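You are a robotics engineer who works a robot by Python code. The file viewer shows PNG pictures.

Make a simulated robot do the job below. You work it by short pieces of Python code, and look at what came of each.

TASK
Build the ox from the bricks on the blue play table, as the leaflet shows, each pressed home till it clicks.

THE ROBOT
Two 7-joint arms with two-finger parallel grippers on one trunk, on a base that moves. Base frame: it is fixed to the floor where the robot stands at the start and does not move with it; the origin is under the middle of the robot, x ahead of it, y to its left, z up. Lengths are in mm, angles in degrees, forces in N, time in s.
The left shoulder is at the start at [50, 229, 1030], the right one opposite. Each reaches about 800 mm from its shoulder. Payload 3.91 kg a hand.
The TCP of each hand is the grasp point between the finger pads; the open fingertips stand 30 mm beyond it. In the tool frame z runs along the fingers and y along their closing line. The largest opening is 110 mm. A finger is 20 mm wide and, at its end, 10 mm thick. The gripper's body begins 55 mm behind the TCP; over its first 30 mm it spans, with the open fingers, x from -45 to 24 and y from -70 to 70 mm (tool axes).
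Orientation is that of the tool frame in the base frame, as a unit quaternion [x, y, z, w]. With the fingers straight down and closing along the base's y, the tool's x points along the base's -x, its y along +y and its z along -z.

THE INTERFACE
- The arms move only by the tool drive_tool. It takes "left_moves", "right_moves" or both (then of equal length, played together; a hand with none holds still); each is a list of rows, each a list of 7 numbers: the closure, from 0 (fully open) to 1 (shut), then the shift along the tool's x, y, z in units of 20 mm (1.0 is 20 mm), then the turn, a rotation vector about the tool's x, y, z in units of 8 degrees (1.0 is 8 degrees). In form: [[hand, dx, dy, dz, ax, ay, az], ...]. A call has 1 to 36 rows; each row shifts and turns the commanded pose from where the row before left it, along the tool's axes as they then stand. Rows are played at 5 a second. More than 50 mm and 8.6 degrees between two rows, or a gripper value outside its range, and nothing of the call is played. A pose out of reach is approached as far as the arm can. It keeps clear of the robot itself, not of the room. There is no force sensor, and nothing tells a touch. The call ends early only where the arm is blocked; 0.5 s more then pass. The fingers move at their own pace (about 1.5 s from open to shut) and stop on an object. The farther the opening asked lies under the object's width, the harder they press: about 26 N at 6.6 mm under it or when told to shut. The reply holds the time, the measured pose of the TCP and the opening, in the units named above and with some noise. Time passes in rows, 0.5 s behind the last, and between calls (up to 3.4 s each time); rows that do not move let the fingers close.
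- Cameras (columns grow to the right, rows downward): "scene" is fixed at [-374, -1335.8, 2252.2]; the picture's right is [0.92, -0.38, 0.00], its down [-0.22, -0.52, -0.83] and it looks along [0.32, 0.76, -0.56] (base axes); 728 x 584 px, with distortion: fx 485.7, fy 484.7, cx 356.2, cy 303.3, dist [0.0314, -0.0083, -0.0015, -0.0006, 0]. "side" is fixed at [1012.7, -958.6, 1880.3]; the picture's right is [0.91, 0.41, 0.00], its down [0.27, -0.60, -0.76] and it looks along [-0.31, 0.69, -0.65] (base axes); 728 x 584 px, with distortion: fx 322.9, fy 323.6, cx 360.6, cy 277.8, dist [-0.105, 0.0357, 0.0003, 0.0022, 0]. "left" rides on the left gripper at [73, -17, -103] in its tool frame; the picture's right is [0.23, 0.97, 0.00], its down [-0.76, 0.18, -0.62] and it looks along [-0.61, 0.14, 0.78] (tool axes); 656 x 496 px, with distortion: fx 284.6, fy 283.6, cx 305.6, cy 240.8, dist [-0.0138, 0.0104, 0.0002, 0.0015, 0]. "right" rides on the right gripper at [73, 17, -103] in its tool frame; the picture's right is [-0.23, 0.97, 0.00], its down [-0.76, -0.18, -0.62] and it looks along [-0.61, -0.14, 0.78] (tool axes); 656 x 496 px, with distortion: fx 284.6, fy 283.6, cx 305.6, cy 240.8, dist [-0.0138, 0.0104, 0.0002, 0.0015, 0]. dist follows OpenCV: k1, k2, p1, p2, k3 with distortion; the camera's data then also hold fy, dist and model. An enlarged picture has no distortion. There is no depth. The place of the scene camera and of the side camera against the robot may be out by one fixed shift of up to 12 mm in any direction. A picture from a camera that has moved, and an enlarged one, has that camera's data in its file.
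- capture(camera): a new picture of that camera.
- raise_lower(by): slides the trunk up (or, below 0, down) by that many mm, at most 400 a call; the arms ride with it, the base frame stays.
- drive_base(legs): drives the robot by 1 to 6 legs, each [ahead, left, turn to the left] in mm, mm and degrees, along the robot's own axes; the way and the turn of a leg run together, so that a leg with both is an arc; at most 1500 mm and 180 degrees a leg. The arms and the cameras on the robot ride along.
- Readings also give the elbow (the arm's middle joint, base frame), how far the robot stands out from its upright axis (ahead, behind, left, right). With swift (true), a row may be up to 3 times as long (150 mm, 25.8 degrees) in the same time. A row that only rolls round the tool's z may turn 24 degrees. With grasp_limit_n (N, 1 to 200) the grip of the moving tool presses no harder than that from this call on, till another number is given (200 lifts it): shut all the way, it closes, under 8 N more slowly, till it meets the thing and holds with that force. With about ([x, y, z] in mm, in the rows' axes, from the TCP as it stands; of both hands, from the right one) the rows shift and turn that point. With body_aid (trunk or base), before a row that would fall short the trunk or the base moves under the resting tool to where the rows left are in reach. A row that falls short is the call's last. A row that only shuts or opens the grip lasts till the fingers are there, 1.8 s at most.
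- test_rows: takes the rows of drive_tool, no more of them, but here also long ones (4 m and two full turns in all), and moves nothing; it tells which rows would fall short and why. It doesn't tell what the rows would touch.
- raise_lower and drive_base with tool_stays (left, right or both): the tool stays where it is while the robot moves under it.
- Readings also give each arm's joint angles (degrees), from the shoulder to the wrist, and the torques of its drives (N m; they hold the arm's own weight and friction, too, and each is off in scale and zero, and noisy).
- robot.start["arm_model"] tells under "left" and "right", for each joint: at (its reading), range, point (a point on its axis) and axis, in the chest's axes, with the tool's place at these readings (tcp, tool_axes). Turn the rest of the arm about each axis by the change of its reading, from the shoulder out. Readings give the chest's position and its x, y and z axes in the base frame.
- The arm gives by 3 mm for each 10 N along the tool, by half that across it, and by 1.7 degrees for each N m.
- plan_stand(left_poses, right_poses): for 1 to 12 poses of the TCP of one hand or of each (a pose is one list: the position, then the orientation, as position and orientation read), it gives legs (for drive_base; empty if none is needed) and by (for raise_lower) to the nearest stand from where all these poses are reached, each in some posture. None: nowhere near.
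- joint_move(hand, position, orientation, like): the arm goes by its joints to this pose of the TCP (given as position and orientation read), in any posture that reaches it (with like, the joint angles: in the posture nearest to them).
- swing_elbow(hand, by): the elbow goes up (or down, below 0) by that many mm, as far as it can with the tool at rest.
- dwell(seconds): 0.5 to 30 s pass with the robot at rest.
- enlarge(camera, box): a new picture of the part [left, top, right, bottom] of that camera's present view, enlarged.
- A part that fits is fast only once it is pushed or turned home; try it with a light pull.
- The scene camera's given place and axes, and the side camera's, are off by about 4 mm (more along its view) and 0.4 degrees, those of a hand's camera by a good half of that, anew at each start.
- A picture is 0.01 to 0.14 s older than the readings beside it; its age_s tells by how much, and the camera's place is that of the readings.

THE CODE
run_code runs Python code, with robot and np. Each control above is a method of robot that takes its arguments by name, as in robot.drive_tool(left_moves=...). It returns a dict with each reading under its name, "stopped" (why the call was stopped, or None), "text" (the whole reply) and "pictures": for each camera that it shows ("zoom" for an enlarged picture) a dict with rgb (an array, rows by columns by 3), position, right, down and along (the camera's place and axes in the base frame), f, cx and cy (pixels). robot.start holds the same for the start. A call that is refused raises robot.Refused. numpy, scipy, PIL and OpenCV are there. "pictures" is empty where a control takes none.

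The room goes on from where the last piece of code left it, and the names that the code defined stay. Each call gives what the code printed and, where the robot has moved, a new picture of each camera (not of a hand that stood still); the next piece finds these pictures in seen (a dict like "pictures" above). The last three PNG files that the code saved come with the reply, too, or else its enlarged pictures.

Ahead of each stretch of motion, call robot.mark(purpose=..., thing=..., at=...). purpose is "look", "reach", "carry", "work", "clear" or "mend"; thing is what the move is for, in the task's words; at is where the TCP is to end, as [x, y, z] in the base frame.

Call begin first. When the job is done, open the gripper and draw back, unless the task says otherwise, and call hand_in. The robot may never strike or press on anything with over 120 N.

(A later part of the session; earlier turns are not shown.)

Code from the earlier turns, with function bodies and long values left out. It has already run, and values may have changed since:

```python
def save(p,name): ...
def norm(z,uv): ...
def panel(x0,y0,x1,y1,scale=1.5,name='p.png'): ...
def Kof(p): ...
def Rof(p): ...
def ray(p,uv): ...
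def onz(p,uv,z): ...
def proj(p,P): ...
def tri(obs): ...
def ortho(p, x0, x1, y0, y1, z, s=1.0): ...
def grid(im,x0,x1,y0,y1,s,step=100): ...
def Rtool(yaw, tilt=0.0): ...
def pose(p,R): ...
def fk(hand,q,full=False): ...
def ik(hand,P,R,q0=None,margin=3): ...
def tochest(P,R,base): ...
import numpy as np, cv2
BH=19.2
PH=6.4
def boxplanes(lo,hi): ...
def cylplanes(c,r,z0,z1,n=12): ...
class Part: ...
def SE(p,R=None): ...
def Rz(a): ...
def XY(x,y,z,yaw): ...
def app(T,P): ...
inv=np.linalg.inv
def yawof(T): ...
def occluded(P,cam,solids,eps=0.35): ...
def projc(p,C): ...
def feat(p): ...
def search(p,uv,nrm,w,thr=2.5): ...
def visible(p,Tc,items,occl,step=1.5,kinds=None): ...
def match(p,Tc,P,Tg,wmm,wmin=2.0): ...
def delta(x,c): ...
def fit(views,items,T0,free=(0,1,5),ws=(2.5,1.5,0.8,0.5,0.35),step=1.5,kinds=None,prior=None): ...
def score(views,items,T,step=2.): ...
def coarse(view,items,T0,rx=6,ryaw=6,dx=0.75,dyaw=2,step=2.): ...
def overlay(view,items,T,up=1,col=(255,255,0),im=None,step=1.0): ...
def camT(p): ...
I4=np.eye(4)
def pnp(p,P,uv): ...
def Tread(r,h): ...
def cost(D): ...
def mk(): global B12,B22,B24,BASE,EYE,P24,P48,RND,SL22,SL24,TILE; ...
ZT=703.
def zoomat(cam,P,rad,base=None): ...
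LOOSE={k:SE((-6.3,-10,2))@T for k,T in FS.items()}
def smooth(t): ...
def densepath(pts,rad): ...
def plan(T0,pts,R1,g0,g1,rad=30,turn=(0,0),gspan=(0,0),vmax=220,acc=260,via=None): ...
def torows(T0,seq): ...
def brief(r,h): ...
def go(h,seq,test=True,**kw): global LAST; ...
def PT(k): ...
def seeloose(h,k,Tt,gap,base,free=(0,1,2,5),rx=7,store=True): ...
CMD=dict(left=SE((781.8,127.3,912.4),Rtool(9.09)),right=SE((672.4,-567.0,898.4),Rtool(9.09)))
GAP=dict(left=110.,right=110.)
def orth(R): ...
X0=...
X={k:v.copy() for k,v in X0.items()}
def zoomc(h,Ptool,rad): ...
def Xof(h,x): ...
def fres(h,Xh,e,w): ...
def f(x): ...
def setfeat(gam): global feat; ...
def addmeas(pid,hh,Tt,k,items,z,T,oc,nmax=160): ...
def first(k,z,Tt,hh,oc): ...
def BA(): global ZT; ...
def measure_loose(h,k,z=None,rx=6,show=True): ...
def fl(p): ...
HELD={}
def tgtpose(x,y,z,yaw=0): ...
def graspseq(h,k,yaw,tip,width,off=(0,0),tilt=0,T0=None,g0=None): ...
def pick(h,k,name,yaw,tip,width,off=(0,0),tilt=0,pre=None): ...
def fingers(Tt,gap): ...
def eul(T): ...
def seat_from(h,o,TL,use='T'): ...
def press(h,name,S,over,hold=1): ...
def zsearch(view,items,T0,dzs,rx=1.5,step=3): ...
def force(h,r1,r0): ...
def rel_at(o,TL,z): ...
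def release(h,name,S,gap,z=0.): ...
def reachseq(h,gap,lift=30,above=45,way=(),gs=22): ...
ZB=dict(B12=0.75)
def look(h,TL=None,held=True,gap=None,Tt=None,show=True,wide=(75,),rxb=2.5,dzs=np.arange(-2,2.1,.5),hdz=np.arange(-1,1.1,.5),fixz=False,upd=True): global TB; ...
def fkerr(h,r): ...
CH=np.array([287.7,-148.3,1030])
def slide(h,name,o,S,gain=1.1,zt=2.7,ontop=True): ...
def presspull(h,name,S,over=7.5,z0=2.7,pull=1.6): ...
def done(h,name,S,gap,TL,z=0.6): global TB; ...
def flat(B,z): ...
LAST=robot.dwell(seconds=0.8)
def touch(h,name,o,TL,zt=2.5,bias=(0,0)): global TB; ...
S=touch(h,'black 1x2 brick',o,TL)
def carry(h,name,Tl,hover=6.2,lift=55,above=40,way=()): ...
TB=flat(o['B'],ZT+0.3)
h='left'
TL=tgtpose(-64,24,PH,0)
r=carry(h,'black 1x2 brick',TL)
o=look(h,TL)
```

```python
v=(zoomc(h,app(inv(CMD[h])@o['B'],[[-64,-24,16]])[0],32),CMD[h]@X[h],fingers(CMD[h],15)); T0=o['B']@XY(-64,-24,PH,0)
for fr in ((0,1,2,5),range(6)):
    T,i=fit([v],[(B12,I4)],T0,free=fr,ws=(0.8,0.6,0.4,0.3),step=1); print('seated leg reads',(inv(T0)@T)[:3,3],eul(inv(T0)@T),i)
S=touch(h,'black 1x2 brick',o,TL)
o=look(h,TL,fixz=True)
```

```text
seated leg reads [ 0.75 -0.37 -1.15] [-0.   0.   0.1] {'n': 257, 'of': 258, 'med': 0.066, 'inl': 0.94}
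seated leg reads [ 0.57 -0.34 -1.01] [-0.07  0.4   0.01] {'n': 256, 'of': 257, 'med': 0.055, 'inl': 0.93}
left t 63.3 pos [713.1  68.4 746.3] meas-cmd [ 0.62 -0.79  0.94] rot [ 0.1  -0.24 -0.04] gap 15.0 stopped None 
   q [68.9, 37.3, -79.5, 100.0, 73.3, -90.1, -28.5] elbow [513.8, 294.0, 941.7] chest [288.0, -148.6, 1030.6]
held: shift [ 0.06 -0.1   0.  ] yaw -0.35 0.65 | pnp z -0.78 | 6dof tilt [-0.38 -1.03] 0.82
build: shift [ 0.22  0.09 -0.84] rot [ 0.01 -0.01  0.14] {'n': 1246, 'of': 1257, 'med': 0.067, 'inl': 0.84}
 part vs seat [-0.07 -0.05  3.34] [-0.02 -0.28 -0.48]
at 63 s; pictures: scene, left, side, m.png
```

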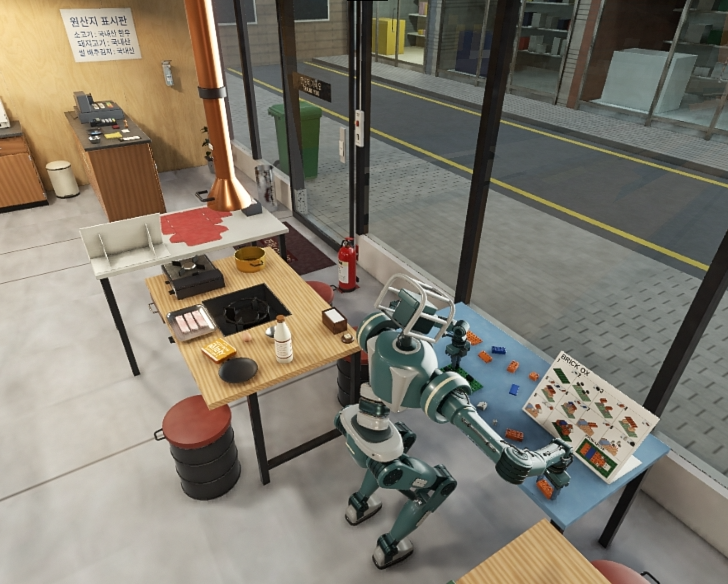

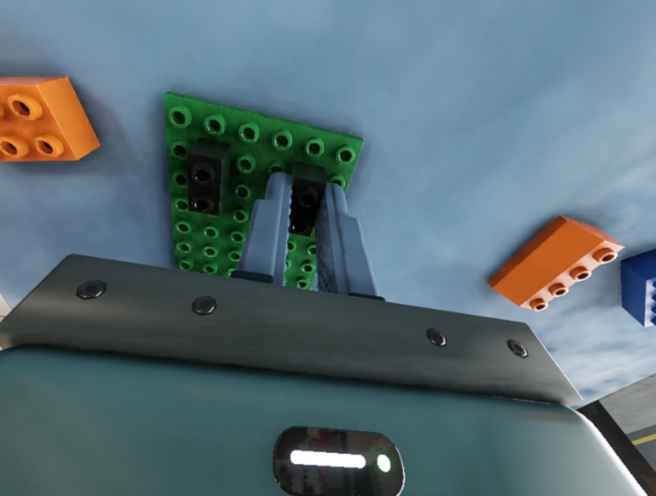

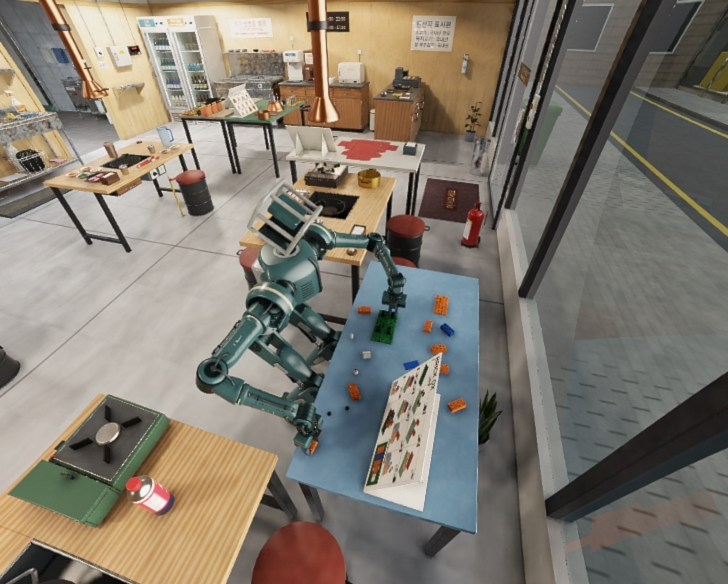

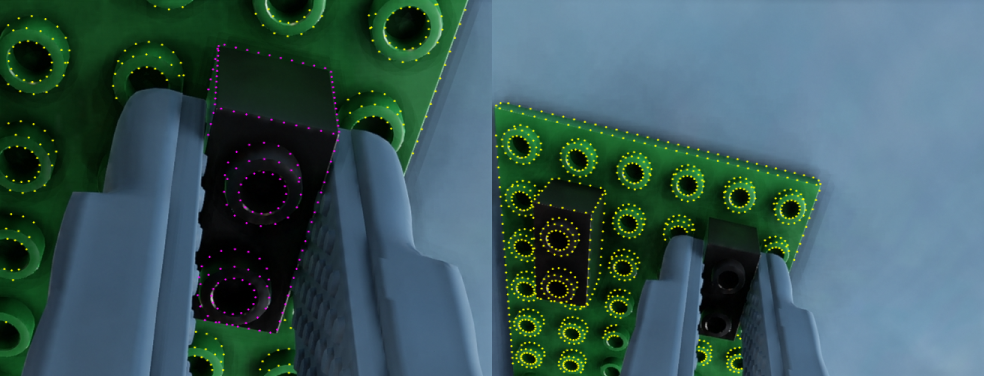

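```python
presspull(h,'black 1x2 brick',S,over=8,z0=2.5,pull=2.2)
o=look(h,TL,fixz=True,dzs=np.arange(-2,3.1,.5))
```

```text
left t 64.4 pos [713.7  68.4 742.3] meas-cmd [ 1.22 -0.79  7.44] rot [-0.16 -0.01  0.05] gap 15.0 stopped None 
   q [68.5, 37.0, -79.7, 99.6, 72.7, -89.9, -28.6] elbow [514.8, 292.3, 936.4] chest [287.6, -149.3, 1029.9]
force [  3.28  -2.25 -14.62]
left t 65.6 pos [712.5  68.5 744.6] meas-cmd [ 0.02 -0.69 -0.46] rot [-0.09  0.07 -0.04] gap 15.0 stopped None 
   q [68.7, 37.2, -79.5, 100.1, 72.8, -90.3, -28.3] elbow [512.6, 297.7, 940.7] chest [287.9, -148.7, 1028.9]
held: shift [0.12 0.1  0.  ] yaw 0.55 0.73 | pnp z -0.73 | 6dof tilt [-0.63  0.2 ] 0.82
build: shift [0.09 0.22 2.77] rot [-0.18 -0.19  0.29] {'n': 1169, 'of': 1182, 'med': 0.066, 'inl': 0.83}
 part vs seat [ 0.26  0.08 -0.29] [ 0.17 -0.1  -0.09]
at 66 s; pictures: scene, side, m.png
```

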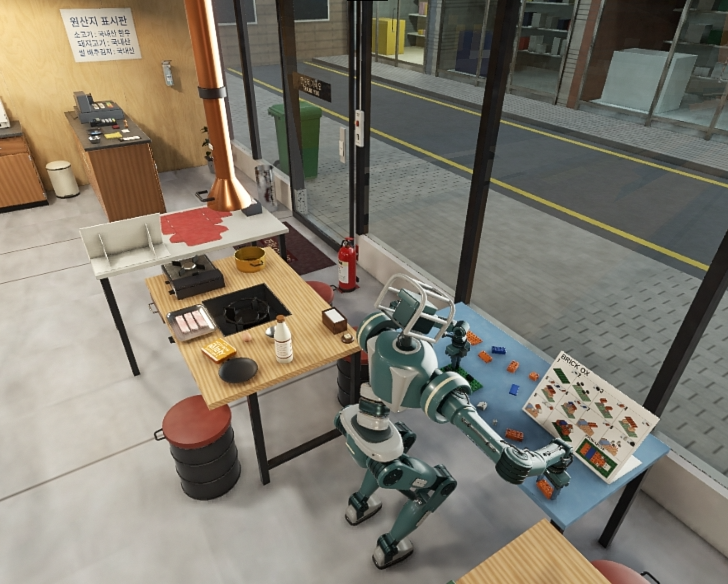

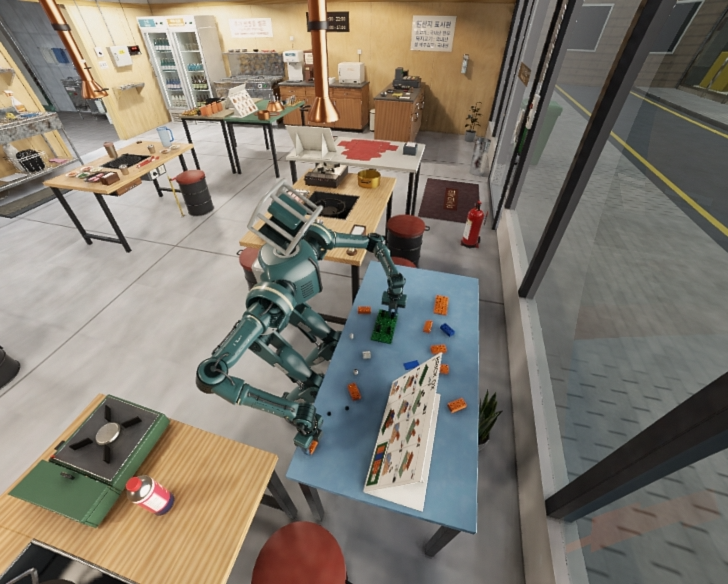

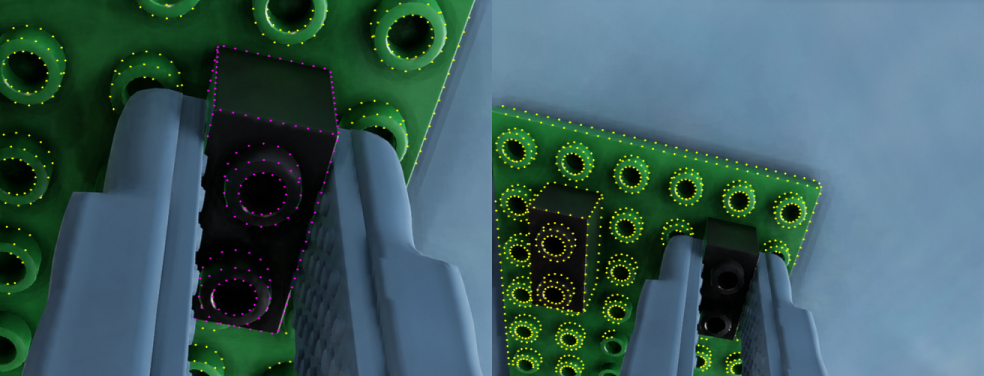

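```python
TB=flat(o['B'],ZT-0.2); print(TB[:3,3],yawof(TB))
done(h,'black 1x2 brick',S,24,TL,z=0.2)
r=pick(h,'O1','orange 2x4 brick',yawof(LOOSE['O1']),5,63.6,pre=reachseq(h,80,gs=26,lift=34))
assert 60<r['left_finger_gap']<65
TL=tgtpose(-64,0,PH+BH,0)
r=carry(h,'orange 2x4 brick',TL,lift=62,above=32); r0=r
o=look(h,TL)
```

```text
[699.49   0.96 698.97] -80.43887953174968
left t 66.3 pos [713.7  68.  744.4] meas-cmd [ 1.22 -1.19  1.34] rot [-0.16 -0.01 -0.04] gap 23.5 stopped None 
   q [68.6, 37.1, -79.6, 100.0, 72.7, -90.1, -28.3] elbow [515.1, 292.0, 939.4] chest [287.8, -148.7, 1029.0]
left t 69.3 pos [572.1  49.1 733.3] meas-cmd [ 0.09  0.78 -0.87] rot [ 0.    0.   -0.02] gap 62.9 stopped None 
   q [60.8, 47.0, -82.4, 130.0, 66.0, -91.9, 6.0] elbow [465.4, 326.3, 922.8] chest [287.9, -148.7, 1029.1]
left t 71.8 pos [690.2  62.6 765.2] meas-cmd [ 1.34 -1.47 -0.57] rot [ 0.48  0.04 -0.26] gap 62.9 stopped None 
   q [69.7, 39.1, -78.6, 106.5, 74.8, -92.9, -24.0] elbow [507.3, 302.2, 947.3] chest [289.1, -149.2, 1029.8]
held: shift [-0.88 -0.08  0.7 ] yaw 0.08 0.87 | pnp z 0.50 | 6dof tilt [-0.01  0.11] 0.88
build: shift [-0.82  0.23  0.19] rot [ 0.28 -0.   -0.06] {'n': 1789, 'of': 1805, 'med': 0.069, 'inl': 0.82}
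 part vs seat [-0.05 -0.22  6.71] [-0.28  0.    0.14]
at 72 s; pictures: scene, left, side, m.png
```

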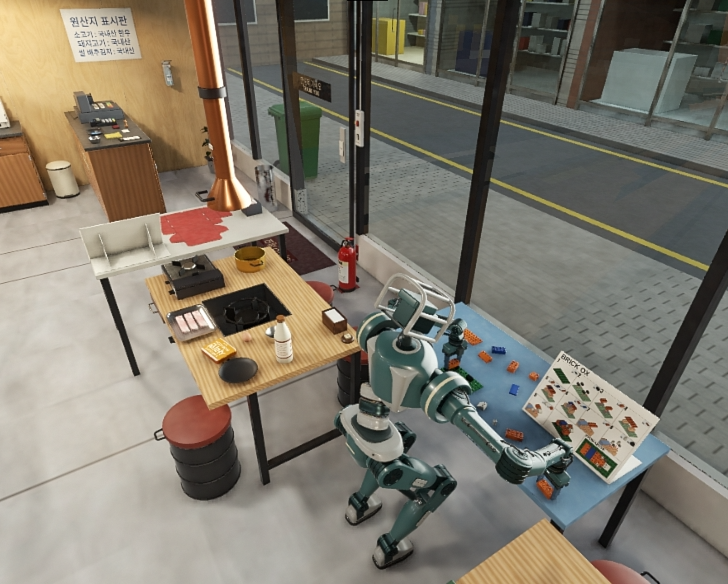

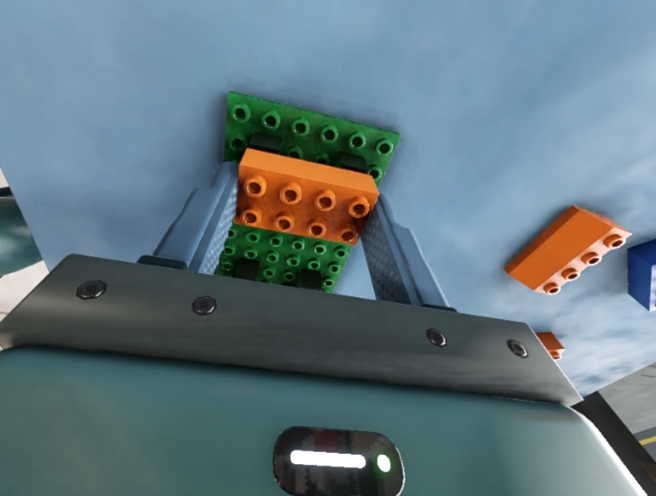

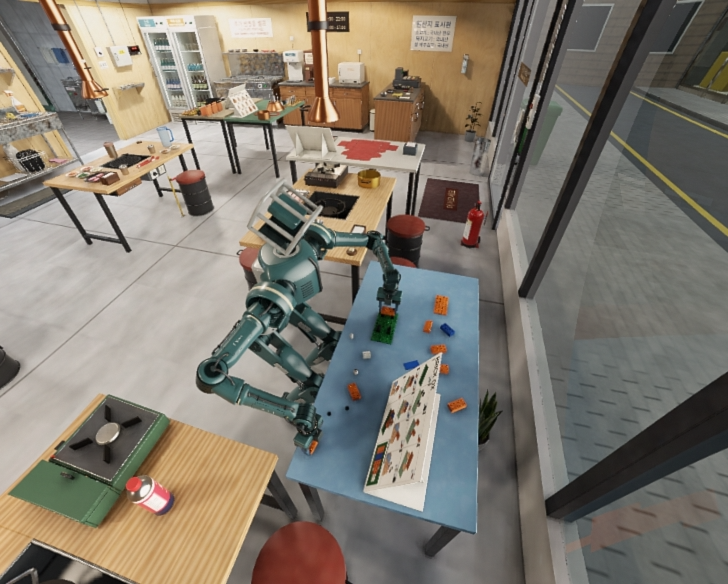

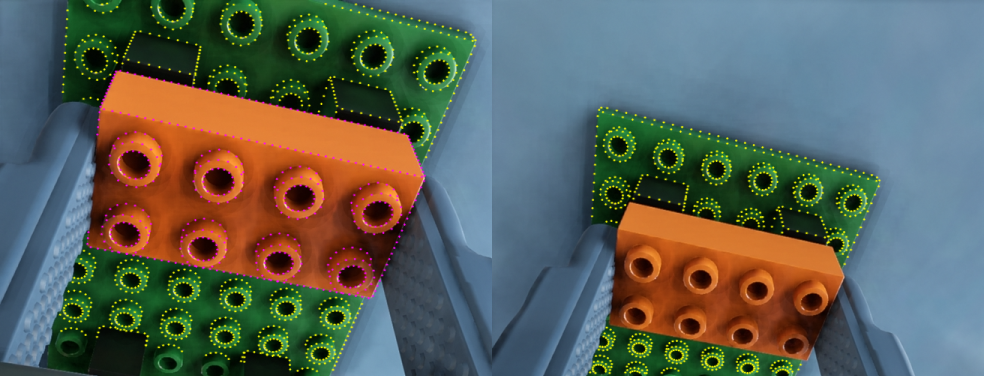

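```python
def entered(o): E=o['E']; return E[2,3]<3.75 and np.hypot(*E[:2,3])<0.5
S=touch(h,'orange 2x4 brick',o,TL)
o=look(h,TL,fixz=True)
if entered(o):
    presspull(h,'orange 2x4 brick',S,over=10,z0=2.5,pull=2.4)
    o=look(h,TL,dzs=np.arange(-2,3.1,.5))
```

```text
left t 73.1 pos [691.3  62.7 762.7] meas-cmd [ 2.21 -1.35  1.14] rot [ 0.32  0.03 -0.15] gap 62.9 stopped None 
   q [69.4, 39.1, -78.8, 106.2, 74.4, -92.6, -24.3] elbow [507.3, 301.8, 944.4] chest [288.8, -149.3, 1029.8]
held: shift [0.03 0.02 0.  ] yaw 0.01 0.88 | pnp z -0.20 | 6dof tilt [0.02 0.14] 0.89
build: shift [-0.07 -0.07 -1.  ] rot [-0.02 -0.01 -0.02] {'n': 1780, 'of': 1799, 'med': 0.066, 'inl': 0.81}
 part vs seat [0.11 0.04 3.51] [-0.26  0.01  0.03]
left t 74.4 pos [689.7  62.5 758.8] meas-cmd [ 0.61 -1.55  9.74] rot [ 0.24  0.1  -0.15] gap 62.9 stopped None 
   q [68.9, 38.9, -78.9, 105.9, 73.9, -92.3, -24.4] elbow [505.4, 304.2, 943.1] chest [286.6, -147.8, 1030.8]
force [  3.41  -2.15 -16.  ]
left t 75.3 pos [690.3  62.9 760.5] meas-cmd [ 1.21 -1.15 -0.96] rot [ 0.22  0.26 -0.23] gap 62.9 stopped None 
   q [69.2, 39.0, -78.7, 106.3, 74.1, -92.6, -24.2] elbow [507.5, 301.4, 943.6] chest [288.1, -148.4, 1030.6]
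held: shift [ 0.01  0.   -0.  ] yaw -0.01 0.88 | pnp z -0.20 | 6dof tilt [0.09 0.11] 0.88
build: shift [-0.06 -0.15  2.3 ] rot [-0.14 -0.07 -0.04] {'n': 1715, 'of': 1733, 'med': 0.067, 'inl': 0.83}
 part vs seat [0.13 0.04 0.18] [-0.14  0.08  0.03]
at 75 s; pictures: scene, left, side, m.png
```

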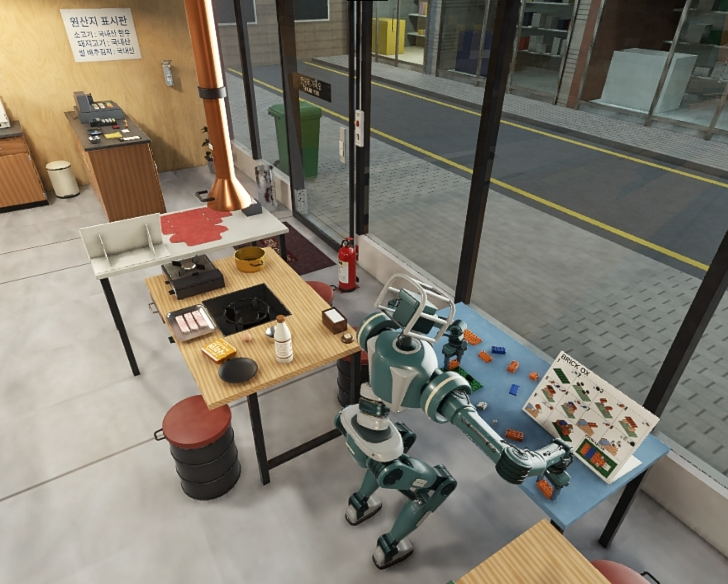

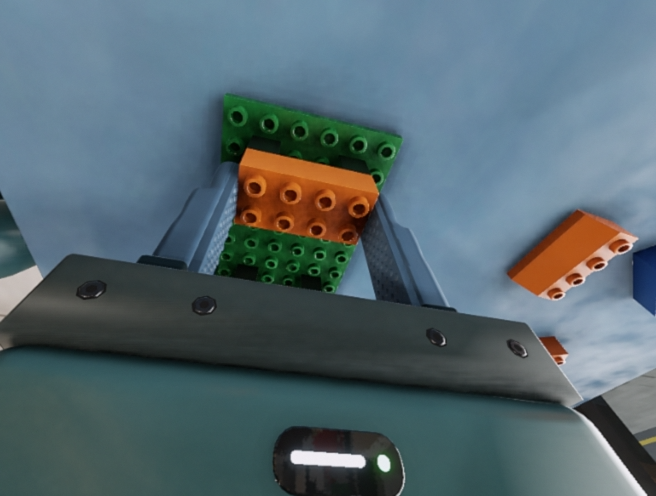

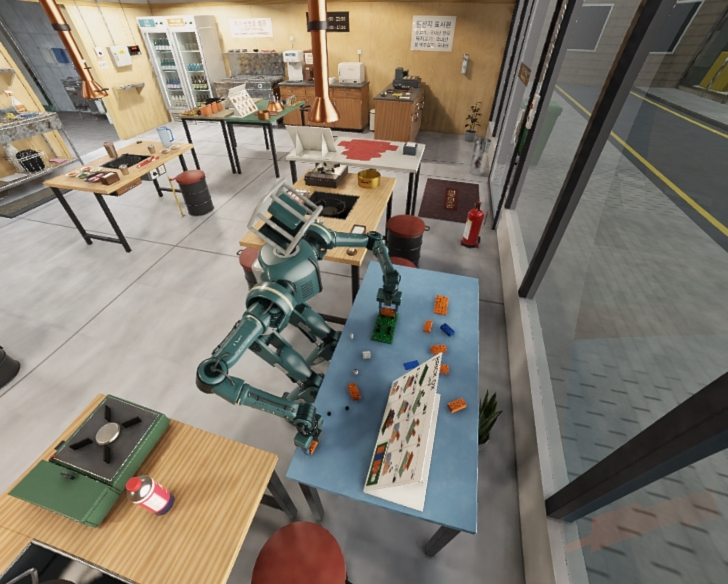

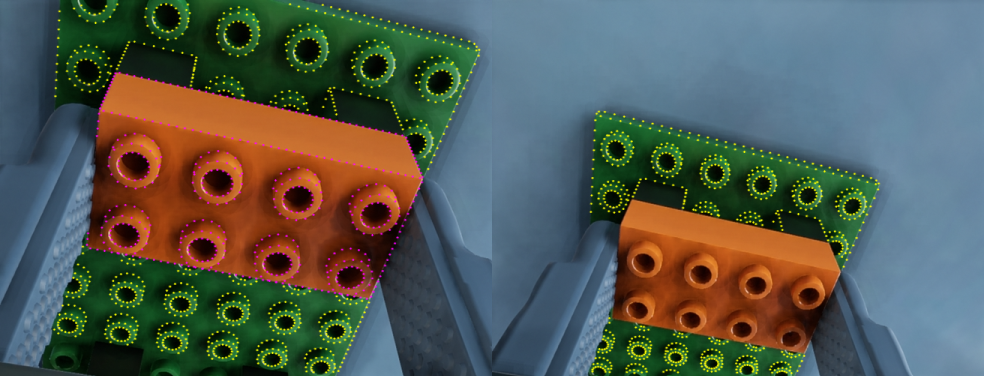

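```python
TB=flat(o['B'],ZT-0.2); print(TB[:3,3],yawof(TB))
for k in ('O2','O4','O5','tile','b22','w1','w2','e1','e2','wsl','p24','p48','slope','blue'): print(k,LOOSE[k][:2,3],round(yawof(LOOSE[k]),1),end='; ')
LB=np.array([837,-261,703.]);LT=np.array([989,-239,962.]); ldir=np.array([0.119,-0.993,0])
def leafdist(P):
    P=np.atleast_2d(P); u=(LT-LB); L=np.linalg.norm(u); u=u/L; d=P-LB
    a=np.clip(d@u,0,L); b=np.clip(d@ldir,0,425); return np.linalg.norm(d-np.outer(a,u)-np.outer(b,ldir),axis=1)
E0=np.array([442,440.]); EN=np.array([0.987,0.161])
def tableclear(b):
    R=Rz(b[2])[:2,:2]; pts=np.array([(-45,125),(-45,-125),(-132,180),(-132,-180)])@R.T+b[:2]
    return float((-(pts-E0)@EN).min()-85)
def wristq(hh,p,R,b,swivel_q=None):
    q,e=ik(hh,*tochest(p,R,b),q0=swivel_q); P,Rr,pts,ax=fk(hh,q,True); W=pts@Rz(b[2]).T+[b[0],b[1],1030+b[3]]; return q,e,W
qL=[69,39,-79,100,74,-90,-28]
print()
for b in [(360,-225,-15,0),(380,-240,-15,0),(390,-250,-10,0),(370,-260,-25,0),(400,-230,-5,0),(390,-270,-15,0)]:
    S_=Rz(b[2])@[50,229,0]+[b[0],b[1],0]
    print(b,'S',S_[:2],'table clear',round(tableclear(np.array(b))))
    for tilt in (15,25,35):
        R=Rtool(-45.3,tilt); p=LOOSE['O5'][:3,3]+[0,0,7]-R[:,2]*30
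        q,e,W=wristq('left',p,R,b,qL); fa=W[3]+np.linspace(0,1,30)[:,None]*(W[5]-W[3])
        print('   tilt',tilt,'err',round(e,1),'q',q.round(0),'forearm axis-leaflet',leafdist(fa).min().round(0))
    for n,xl,z,ya,tilt in (('p48',-16,45,-80.7,0),('slope',-64,51,-80.7,0),('O@0 tilt',0,51,-80.7,25),('p24',32,90,-80.7,0)):
        R=Rtool(ya,tilt); p=app(TB,[[xl,0,z+5]])[0]-R[:,2]*30; q,e,W=wristq('left',p,R,b,qL); print('   ',n,round(e,1),q.round(0),end='')
    print()
```

```text
[699.42   1.83 698.97] -80.5375731302304
O2 [ 712.18 -369.33] 45.3; O4 [964.38 -32.56] -59.9; O5 [1095.91 -262.93] -45.3; tile [ 879.8  -154.26] -50.7; b22 [1011.78 -121.82] 18.1; w1 [ 582.99 -122.73] 0.0; w2 [ 679.42 -284.13] 0.0; e1 [ 715.5  -440.38] 0.0; e2 [ 663.82 -489.07] 0.0; wsl [ 685.84 -184.84] 119.3; p24 [632.02 293.45] -128.9; p48 [908.87 247.1 ] -81.7; slope [885.22  77.11] -176.1; blue [975.44  93.24] 58.2; 
(360, -225, -15, 0) S [467.57 -16.74] table clear 93
   tilt 15 err 18.9 q [ 79.  -1. -76.   8.  81. -65. -24.] forearm axis-leaflet 45.0
   tilt 25 err 0.0 q [ 74.   9. -71.  25.  76. -59. -18.] forearm axis-leaflet 70.0
   tilt 35 err 0.0 q [ 68.  19. -70.  44.  73. -49. -10.] forearm axis-leaflet 88.0
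    p48 1.6 [ 101.   91. -116.  141.   78.  -80.  -15.]    slope 0.0 [ 68. 102. -85. 141.  80. -76. -26.]    O@0 tilt 0.0 [ 50. 107. -76. 138.  97. -45. -41.]    p24 3.0 [ 124.   77. -130.  141.   89.  -80.   -4.]
(380, -240, -15, 0) S [487.57 -31.74] table clear 75
   tilt 15 err 0.0 q [ 77.   4. -73.  16.  77. -68. -20.] forearm axis-leaflet 49.0
   tilt 25 err 0.0 q [ 71.  18. -70.  44.  71. -61.  -8.] forearm axis-leaflet 74.0
   tilt 35 err 0.0 q [ 65.  26. -68.  56.  68. -51.  -4.] forearm axis-leaflet 88.0
    p48 15.4 [ 128.   99. -142.  141.   77.  -86.  -21.]    slope 9.8 [ 108.  111. -119.  141.   77.  -88.  -34.]    O@0 tilt 0.0 [ 55. 113. -83. 140.  98. -45. -46.]    p24 20.1 [ 137.   80. -144.  141.   91.  -80.   -8.]
(390, -250, -10, 0) S [479.01 -33.16] table clear 79
   tilt 15 err 5.2 q [ 79.  -4. -80.   8.  84. -66. -25.] forearm axis-leaflet 43.0
   tilt 25 err 0.0 q [ 72.  12. -71.  39.  72. -60. -12.] forearm axis-leaflet 73.0
   tilt 35 err 0.0 q [ 66.  20. -69.  52.  69. -51.  -7.] forearm axis-leaflet 88.0
    p48 8.3 [ 125.   91. -141.  141.   78.  -81.  -19.]    slope 2.9 [  98.  103. -112.  141.   78.  -83.  -32.]    O@0 tilt 0.0 [ 67. 107. -90. 139.  96. -52. -46.]    p24 12.9 [ 136.   72. -144.  141.   92.  -75.   -9.]
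(370, -260, -25, 0) S [512.09 -73.59] table clear 66
   tilt 15 err 0.0 q [ 71.  32. -70.  47.  74. -71.  -7.] forearm axis-leaflet 63.0
   tilt 25 err 0.0 q [ 65.  39. -67.  60.  72. -61.  -3.] forearm axis-leaflet 76.0
   tilt 35 err 0.0 q [ 59.  45. -64.  69.  69. -50.   0.] forearm axis-leaflet 88.0
    p48 22.8 [ 106.  122. -118.  141.   76.  -89.  -34.]    slope 8.7 [  97.  132. -108.  141.   78.  -86.  -46.]    O@0 tilt 0.0 [ 47. 130. -89. 139. 115. -34. -69.]    p24 36.6 [ 139.  114. -134.  141.   84. -107.  -22.]
(400, -230, -5, 0) S [469.77  -6.23] table clear 77
   tilt 15 err 20.2 q [ 77. -12. -59.   8.  62. -66. -23.] forearm axis-leaflet 46.0
   tilt 25 err 0.0 q [ 74.  -2. -73.  24.  75. -59. -18.] forearm axis-leaflet 70.0
   tilt 35 err 0.0 q [ 68.   8. -70.  44.  69. -51. -10.] forearm axis-leaflet 88.0
    p48 4.5 [ 120.   74. -139.  141.   80.  -71.  -10.]    slope 4.0 [ 118.   91. -132.  141.   79.  -82.  -25.]    O@0 tilt 0.0 [ 66.  96. -87. 140.  91. -54. -37.]    p24 4.1 [ 118.   63. -125.  141.   91.  -75.   -2.]
(390, -270, -15, 0) S [497.57 -61.74] table clear 70
   tilt 15 err 0.0 q [ 74.  16. -74.  37.  75. -70. -12.] forearm axis-leaflet 58.0
   tilt 25 err 0.0 q [ 69.  25. -70.  53.  71. -62.  -6.] forearm axis-leaflet 75.0
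   tilt 35 err 0.0 q [ 64.  32. -69.  63.  69. -51.  -3.] forearm axis-leaflet 88.0
    p48 15.8 [ 120.  109. -131.  141.   76.  -90.  -30.]    slope 4.7 [  92.  116. -106.  141.   79.  -82.  -40.]    O@0 tilt 0.0 [ 63. 118. -91. 138. 102. -48. -57.]    p24 26.5 [ 141.   93. -144.  141.   88.  -91.  -17.]
at 75 s; pictures: none, as the robot has not moved
```

```python
done(h,'orange 2x4 brick',S,74,TL,z=0.2)
p=np.array([795,264,800.]); p0=CMD[h][:3,3]
robot.mark(purpose='clear',thing='orange 2x4 brick',at=fl(p))
go(h,plan(CMD[h],[p0+[0,0,52],p],Rtool(-81.7),GAP[h],82,rad=[(28,80)],turn=(26,0),gspan=(20,0)))
h='right'; ZB['B24']=0.05
TL=tgtpose(32,0,PH+BH,180); TB=SE((0.8,-0.6,0.4))@TB
HELD[h]=(HELD[h][0],SE((0,0,-0.7))@HELD[h][1])
r=carry(h,'orange 2x4 brick',TL,lift=62,above=35); r0=r
o=look(h,TL)
```

```text
left t 76.0 pos [690.2  62.9 760.7] meas-cmd [ 1.11 -1.15  1.44] rot [ 0.22  0.26 -0.23] gap 73.9 stopped None 
   q [69.0, 39.0, -78.8, 106.2, 73.9, -92.5, -24.2] elbow [507.5, 301.4, 943.6] chest [288.0, -148.3, 1030.8]
left t 78.4 pos [795.9 264.9 800.4] meas-cmd [0.9 0.9 0.4] rot [-0.09  0.07 -0.21] gap 81.9 stopped None 
   q [76.3, 43.3, -73.6, 68.3, 78.2, -92.6, -67.2] elbow [502.7, 318.3, 982.6] chest [287.8, -148.2, 1032.3]
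right t 83.3 pos [705.4 -32.1 765.4] meas-cmd [-0.08 -1.77 -0.07] rot [ 0.    0.   -0.03] gap 62.8 stopped None 
   q [73.7, 5.5, -83.5, 84.7, 73.3, -93.1, -12.5] elbow [669.3, -329.7, 943.7] chest [288.9, -148.2, 1029.3]
held: shift [ 0.28 -0.1   0.2 ] yaw -0.09 0.89 | pnp z 0.15 | 6dof tilt [ 0.13 -0.1 ] 0.91
build: shift [0.06 0.28 0.28] rot [-0.04 -0.06 -0.08] {'n': 2340, 'of': 2354, 'med': 0.074, 'inl': 0.79}
 part vs seat [-0.31 -0.17  6.09] [ 0.04  0.06 -0.01]
at 83 s; pictures: scene, right, left, side, m.png
```

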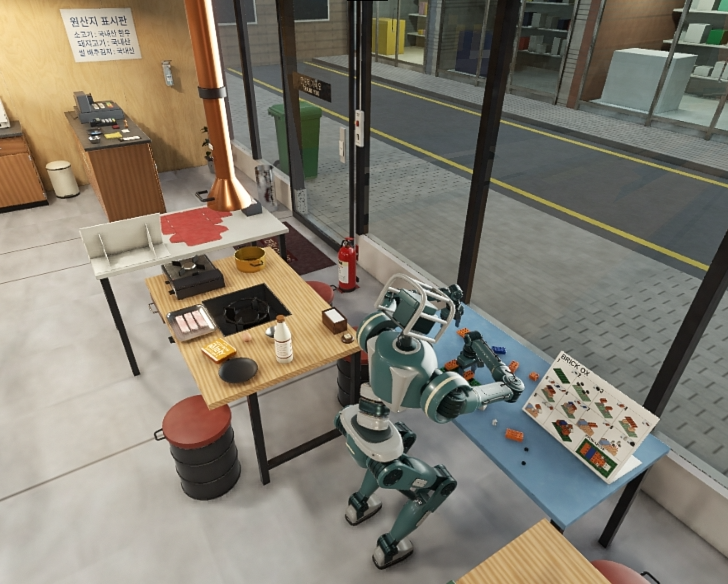

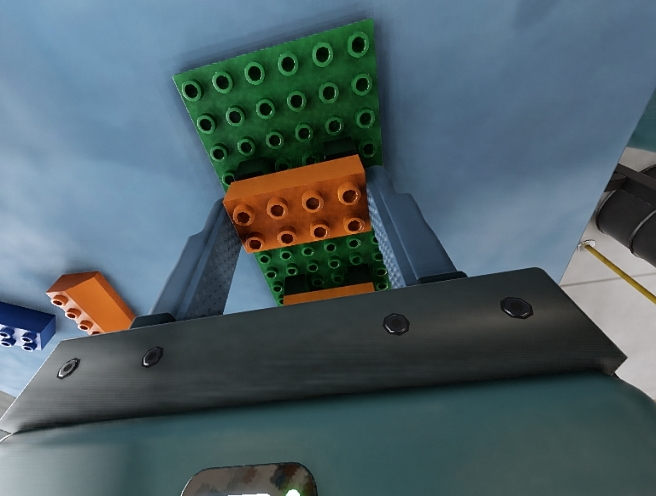

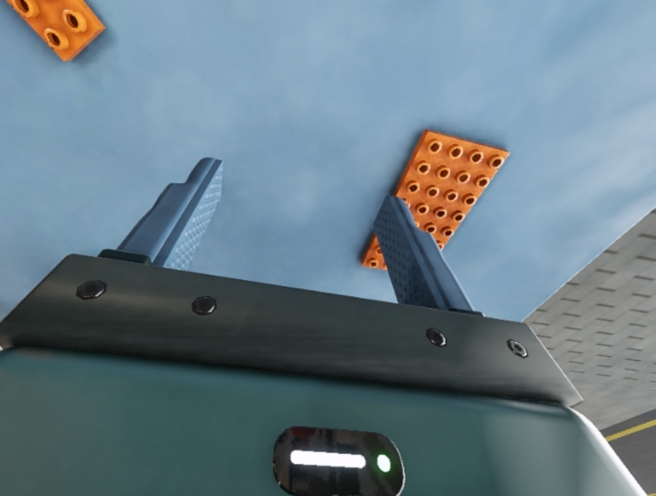

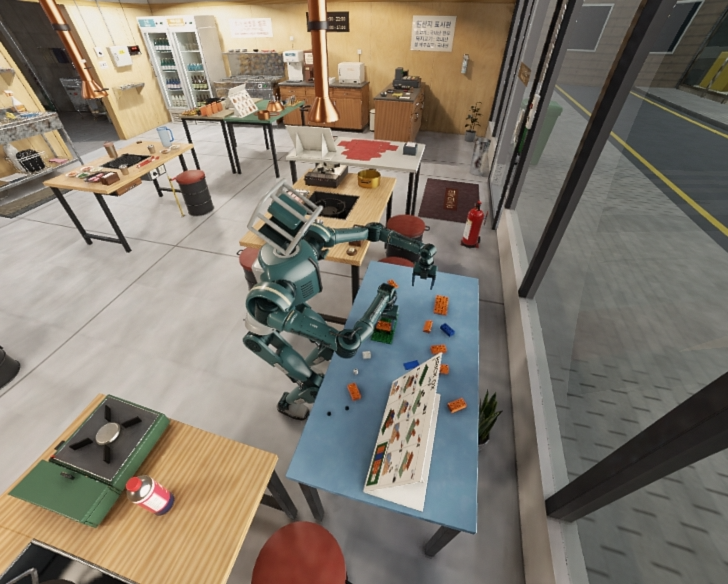

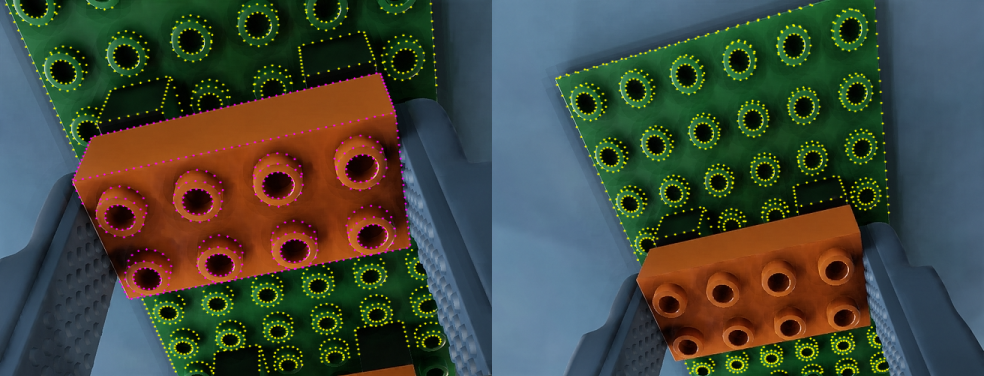

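```python
def insert(h,name,o,TL,over=10,pull=2.4,tries=2):
    S=touch(h,name,o,TL); o=look(h,TL,fixz=True)
    for i in range(tries):
        if entered(o): break
        E=o['E']
        if np.hypot(*E[:2,3])>2 or E[2,3]>4.9: return S,o,False
        S=slide(h,name,o,S,zt=2.3); o=look(h,TL,fixz=True)
    if not entered(o): return S,o,False
    presspull(h,name,S,over=over,z0=2.5,pull=pull)
    o=look(h,TL,dzs=np.arange(-2,3.1,.5)); return S,o,True
S,o,ok=insert(h,'orange 2x4 brick',o,TL); print(ok)
```

```text
right t 84.6 pos [705.3 -30.4 762.7] meas-cmd [-0.39  0.21  0.82] rot [ 0.    0.   -0.02] gap 62.8 stopped None 
   q [73.4, 5.5, -83.7, 84.6, 73.1, -92.9, -12.6] elbow [670.6, -329.5, 943.2] chest [288.8, -148.3, 1029.3]
held: shift [ 0.01 -0.    0.  ] yaw 0.00 0.9 | pnp z -0.05 | 6dof tilt [ 0.13 -0.14] 0.91
build: shift [ 0.26  0.01 -0.81] rot [-0.   -0.01 -0.02] {'n': 2369, 'of': 2378, 'med': 0.073, 'inl': 0.81}
 part vs seat [-0.27  0.01  3.31] [0.04 0.07 0.02]
right t 86.0 pos [705.2 -29.7 758.1] meas-cmd [-0.49  0.91  8.72] rot [ 0.    0.   -0.02] gap 62.8 stopped None 
   q [72.9, 5.4, -83.9, 84.2, 72.6, -92.5, -12.9] elbow [667.2, -330.8, 942.6] chest [288.3, -148.8, 1031.3]
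force [  0.49   2.62 -19.36]
right t 87.1 pos [706.  -30.6 760.8] meas-cmd [ 0.31  0.01 -0.98] rot [-0.09  0.07 -0.02] gap 62.8 stopped None 
   q [73.1, 5.5, -83.7, 84.5, 72.8, -92.9, -12.7] elbow [669.5, -330.1, 940.0] chest [288.3, -148.9, 1029.2]
held: shift [0.   0.   0.01] yaw 0.01 0.91 | pnp z -0.04 | 6dof tilt [ 0.12 -0.11] 0.91
build: shift [ 0.28 -0.05  2.61] rot [-0.1   0.01 -0.  ] {'n': 2255, 'of': 2267, 'med': 0.072, 'inl': 0.81}
 part vs seat [-0.3   0.01 -0.19] [0.14 0.05 0.01]
True
at 87 s; pictures: scene, right, side, m.png
```

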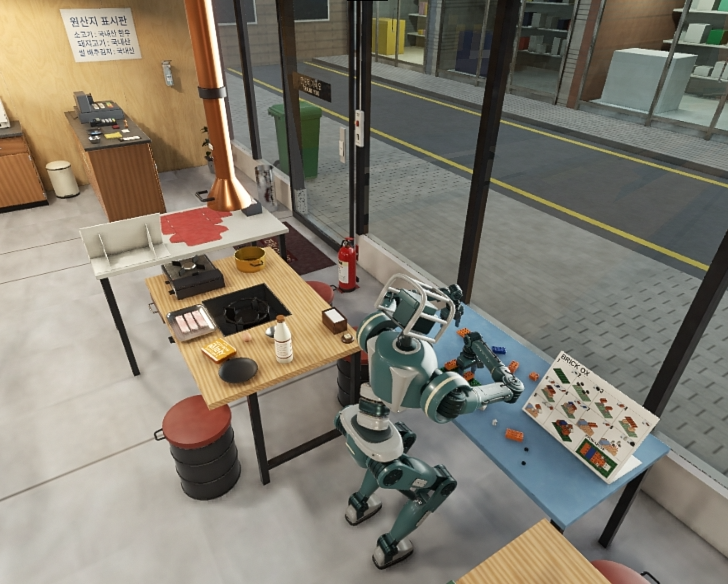

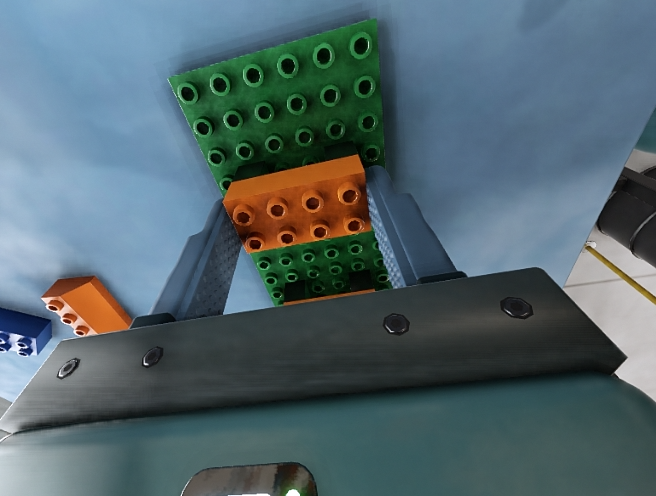

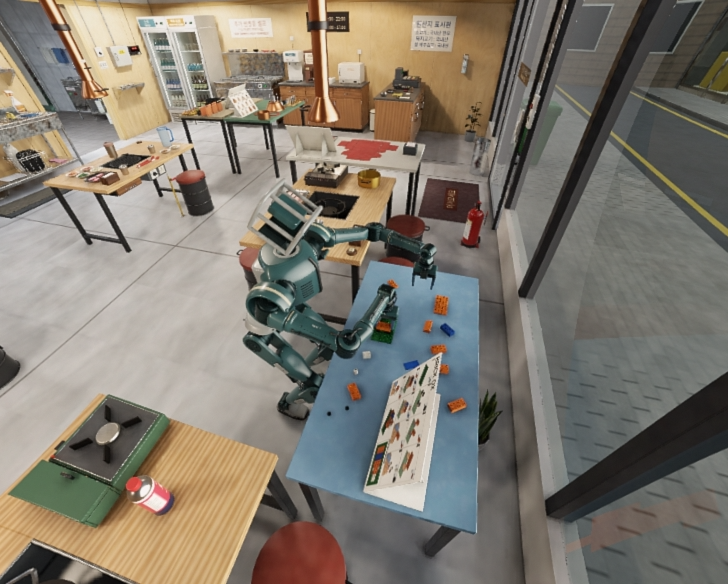

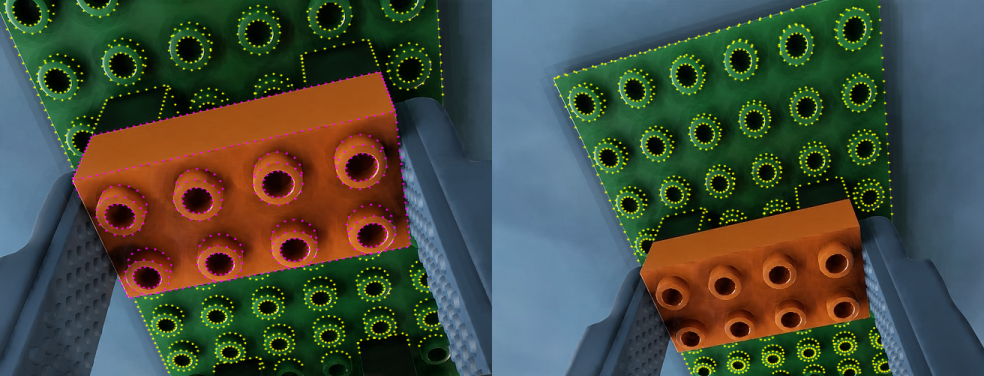

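```python
TB=flat(o['B'],ZT+0.1); print(TB[:3,3],yawof(TB))
done(h,'orange 2x4 brick',S,74,TL,z=0.2)
r=pick(h,'O2','orange 2x4 brick',yawof(LOOSE['O2']),5,63.6,pre=reachseq(h,80,gs=20,lift=26))
assert 60<r['right_finger_gap']<65
HELD[h]=(HELD[h][0],SE((0,0,-0.9))@HELD[h][1])
p=np.array([672,-280,812.]); p0=CMD[h][:3,3]
robot.mark(purpose='carry',thing='orange 2x4 brick',at=fl(p))
go(h,plan(CMD[h],[p0+[0,0,62],p],Rtool(75),GAP[h],GAP[h],rad=[(45,60)],turn=(20,0)))
def chestT(r): return SE(r['chest position'],orth(np.array(r['chest axes']).T))
CHEST=XY(287.9,-148.3,1030,9.09)
def drive(legs,**kw):
    global CHEST,LAST,CH
    r=robot.drive_base(legs=legs); LAST=r; print({k:r[k] for k in('stopped','time','chest position','chest axes','left_position','right_position','robot x, y, heading')})
    ya=yawof(chestT(r)); est=[np.array(r['chest position'])]
    Rn=Rz(ya-yawof(CHEST))
    for hh in('left','right'):
        rel=Rn@(CMD[hh][:3,3]-CHEST[:3,3]); est.append(np.array(r[hh+'_position'])-rel)
        c=robot.capture(camera=hh)['pictures'][hh]; est.append(c['position']-rel-Rn@CMD[hh][:3,:3]@X0[hh][:3,3])
    print(np.array(est)); c=np.mean(est,0); N=XY(c[0],c[1],CHEST[2,3],ya)
    for hh in CMD: CMD[hh]=N@inv(CHEST)@CMD[hh]
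    CHEST=N; CH=N[:3,3].copy(); return r
robot.mark(purpose='reach',thing='orange 4x8 plate',at=[909,247,800])
r=drive([[110,-35,0]])
print(CMD['left'][:3,3],CMD['right'][:3,3])
```

```text
[700.51   0.94 699.27] -80.61514665461256
right t 87.8 pos [706.7 -30.4 759. ] meas-cmd [ 1.01  0.21 -0.58] rot [-0.09  0.07 -0.02] gap 74.2 stopped None 
   q [73.0, 5.4, -83.8, 84.4, 72.7, -92.8, -12.8] elbow [667.7, -328.0, 939.6] chest [288.2, -148.9, 1029.3]
right t 91.5 pos [ 713.3 -370.3  733.7] meas-cmd [ 1.12 -0.97 -0.47] rot [-0.26  0.02  0.27] gap 63.2 stopped None 
   q [59.5, 65.4, -74.7, 116.3, 73.5, -84.2, 14.1] elbow [544.3, -613.5, 960.0] chest [287.8, -148.1, 1027.7]
right t 93.4 pos [ 671.8 -281.3  811.9] meas-cmd [-0.2 -1.3 -0.1] rot [-0.32  0.04 -0.05] gap 63.0 stopped None 
   q [69.7, 53.2, -72.9, 126.1, 80.9, -97.5, 4.7] elbow [597.5, -570.0, 964.7] chest [288.0, -147.8, 1029.4]
{'stopped': None, 'time': 94.8, 'chest position': [401.5, -165.6, 1029.6], 'chest axes': [[0.9874, 0.1581, -0.0003], [-0.1581, 0.9874, 0.0001], [0.0003, 0.0, 1.0]], 'left_position': [907.2, 246.8, 800.4], 'right_position': [786.2, -298.0, 810.7], 'robot x, y, heading': [402.3, -161.7, 9.1]}
[[ 401.5  -165.6  1029.6 ]
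 [ 400.15 -165.56 1030.4 ]
 [ 401.11 -166.56 1030.4 ]
 [ 402.08 -166.35 1028.7 ]
 [ 399.45 -164.5  1027.8 ]]
[907.91 246.65 800.  ] [ 784.97 -297.37  812.  ]
at 95 s; pictures: scene, right, left, side
```

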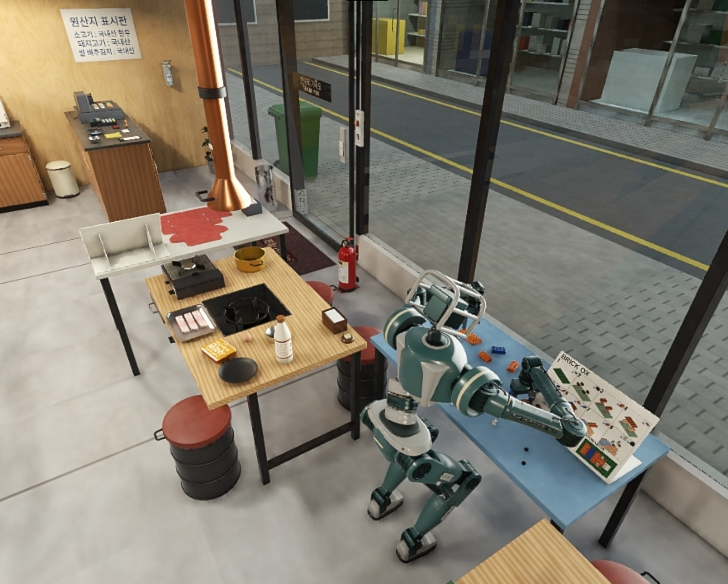

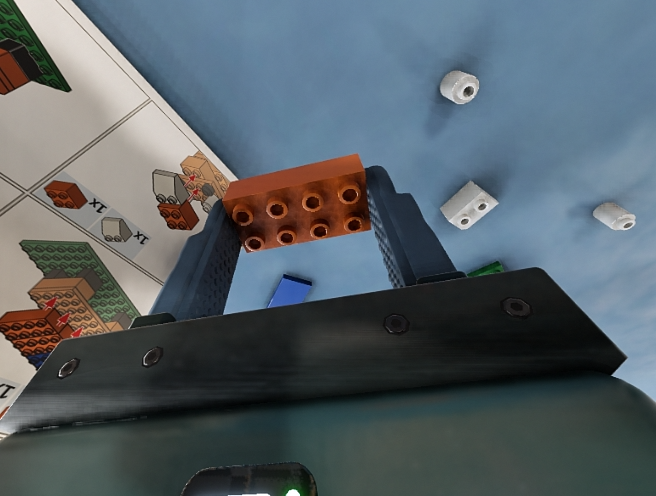

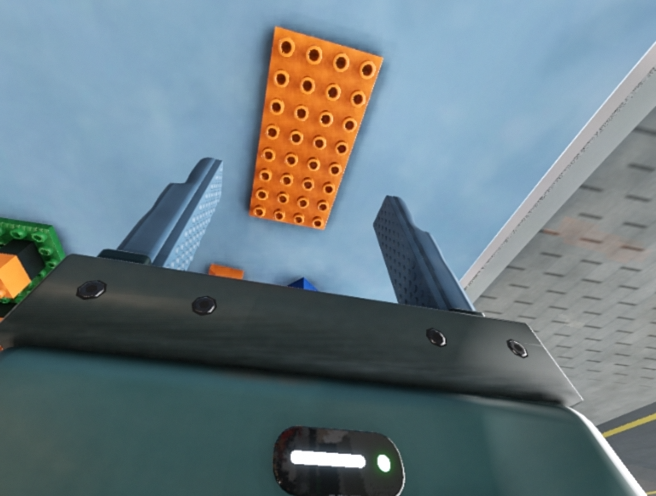

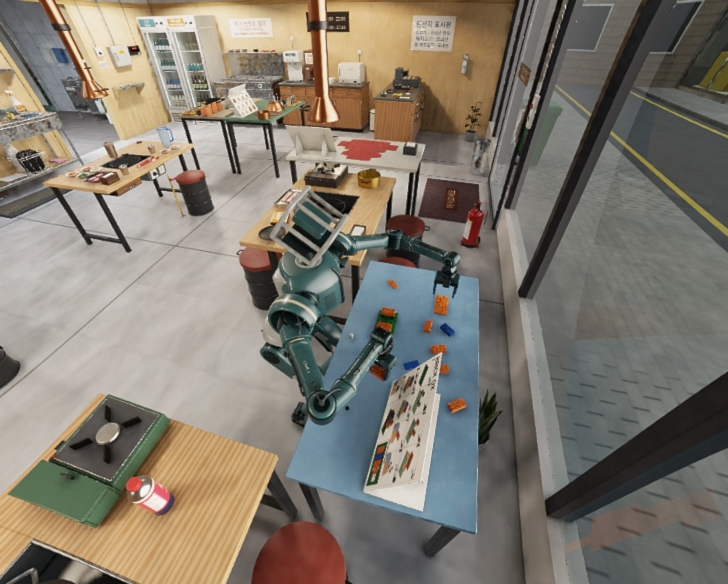

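```python
h='left'
T,v=measure_loose(h,'p48',show=False)
r=pick(h,'p48','orange 4x8 plate',yawof(LOOSE['p48']),1.2,63.6)
assert 60<r['left_finger_gap']<65
TL=tgtpose(-16,0,PH+2*BH,0); ZB['P48']=0.1
r=carry(h,'orange 4x8 plate',TL,lift=80,above=30); r0=r
o=look(h,TL,wide=(100,))
```

```text
p48 [908.5  246.53 699.17] -81.94 {'n': 1478, 'of': 1499, 'med': 0.057, 'inl': 0.84} moved [-0.37 -0.57] | free z [908.53 246.47 698.97] {'n': 1481, 'of': 1500, 'med': 0.051, 'inl': 0.87}
left t 97.0 pos [909.8 246.2 731.1] meas-cmd [ 1.3  -0.33  0.73] rot [-0.09  0.08 -0.45] gap 63.1 stopped None 
   q [70.9, 41.5, -76.5, 64.7, 76.9, -84.4, -68.5] elbow [616.0, 295.1, 954.4] chest [401.8, -165.7, 1029.7]
left t 100.5 pos [700.   15.4 781. ] meas-cmd [ 2.1  -1.33 -0.47] rot [-0.15 -0.17 -0.27] gap 63.2 stopped None 
   q [68.4, 43.2, -79.9, 129.6, 74.7, -96.0, -5.3] elbow [603.6, 300.5, 945.3] chest [401.1, -164.8, 1028.5]
held: shift [-0.67 -0.1  -0.03] yaw -0.12 0.82 | pnp z -0.13 | 6dof tilt [-0.29  0.08] 0.84
build: shift [-1.93 -2.42 -2.27] rot [-0.12  0.64  0.2 ] {'n': 740, 'of': 890, 'med': 0.187, 'inl': 0.37}
 part vs seat [0.68 2.27 8.28] [ 0.12 -0.64 -0.32]
at 101 s; pictures: scene, left, side, m.png
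```

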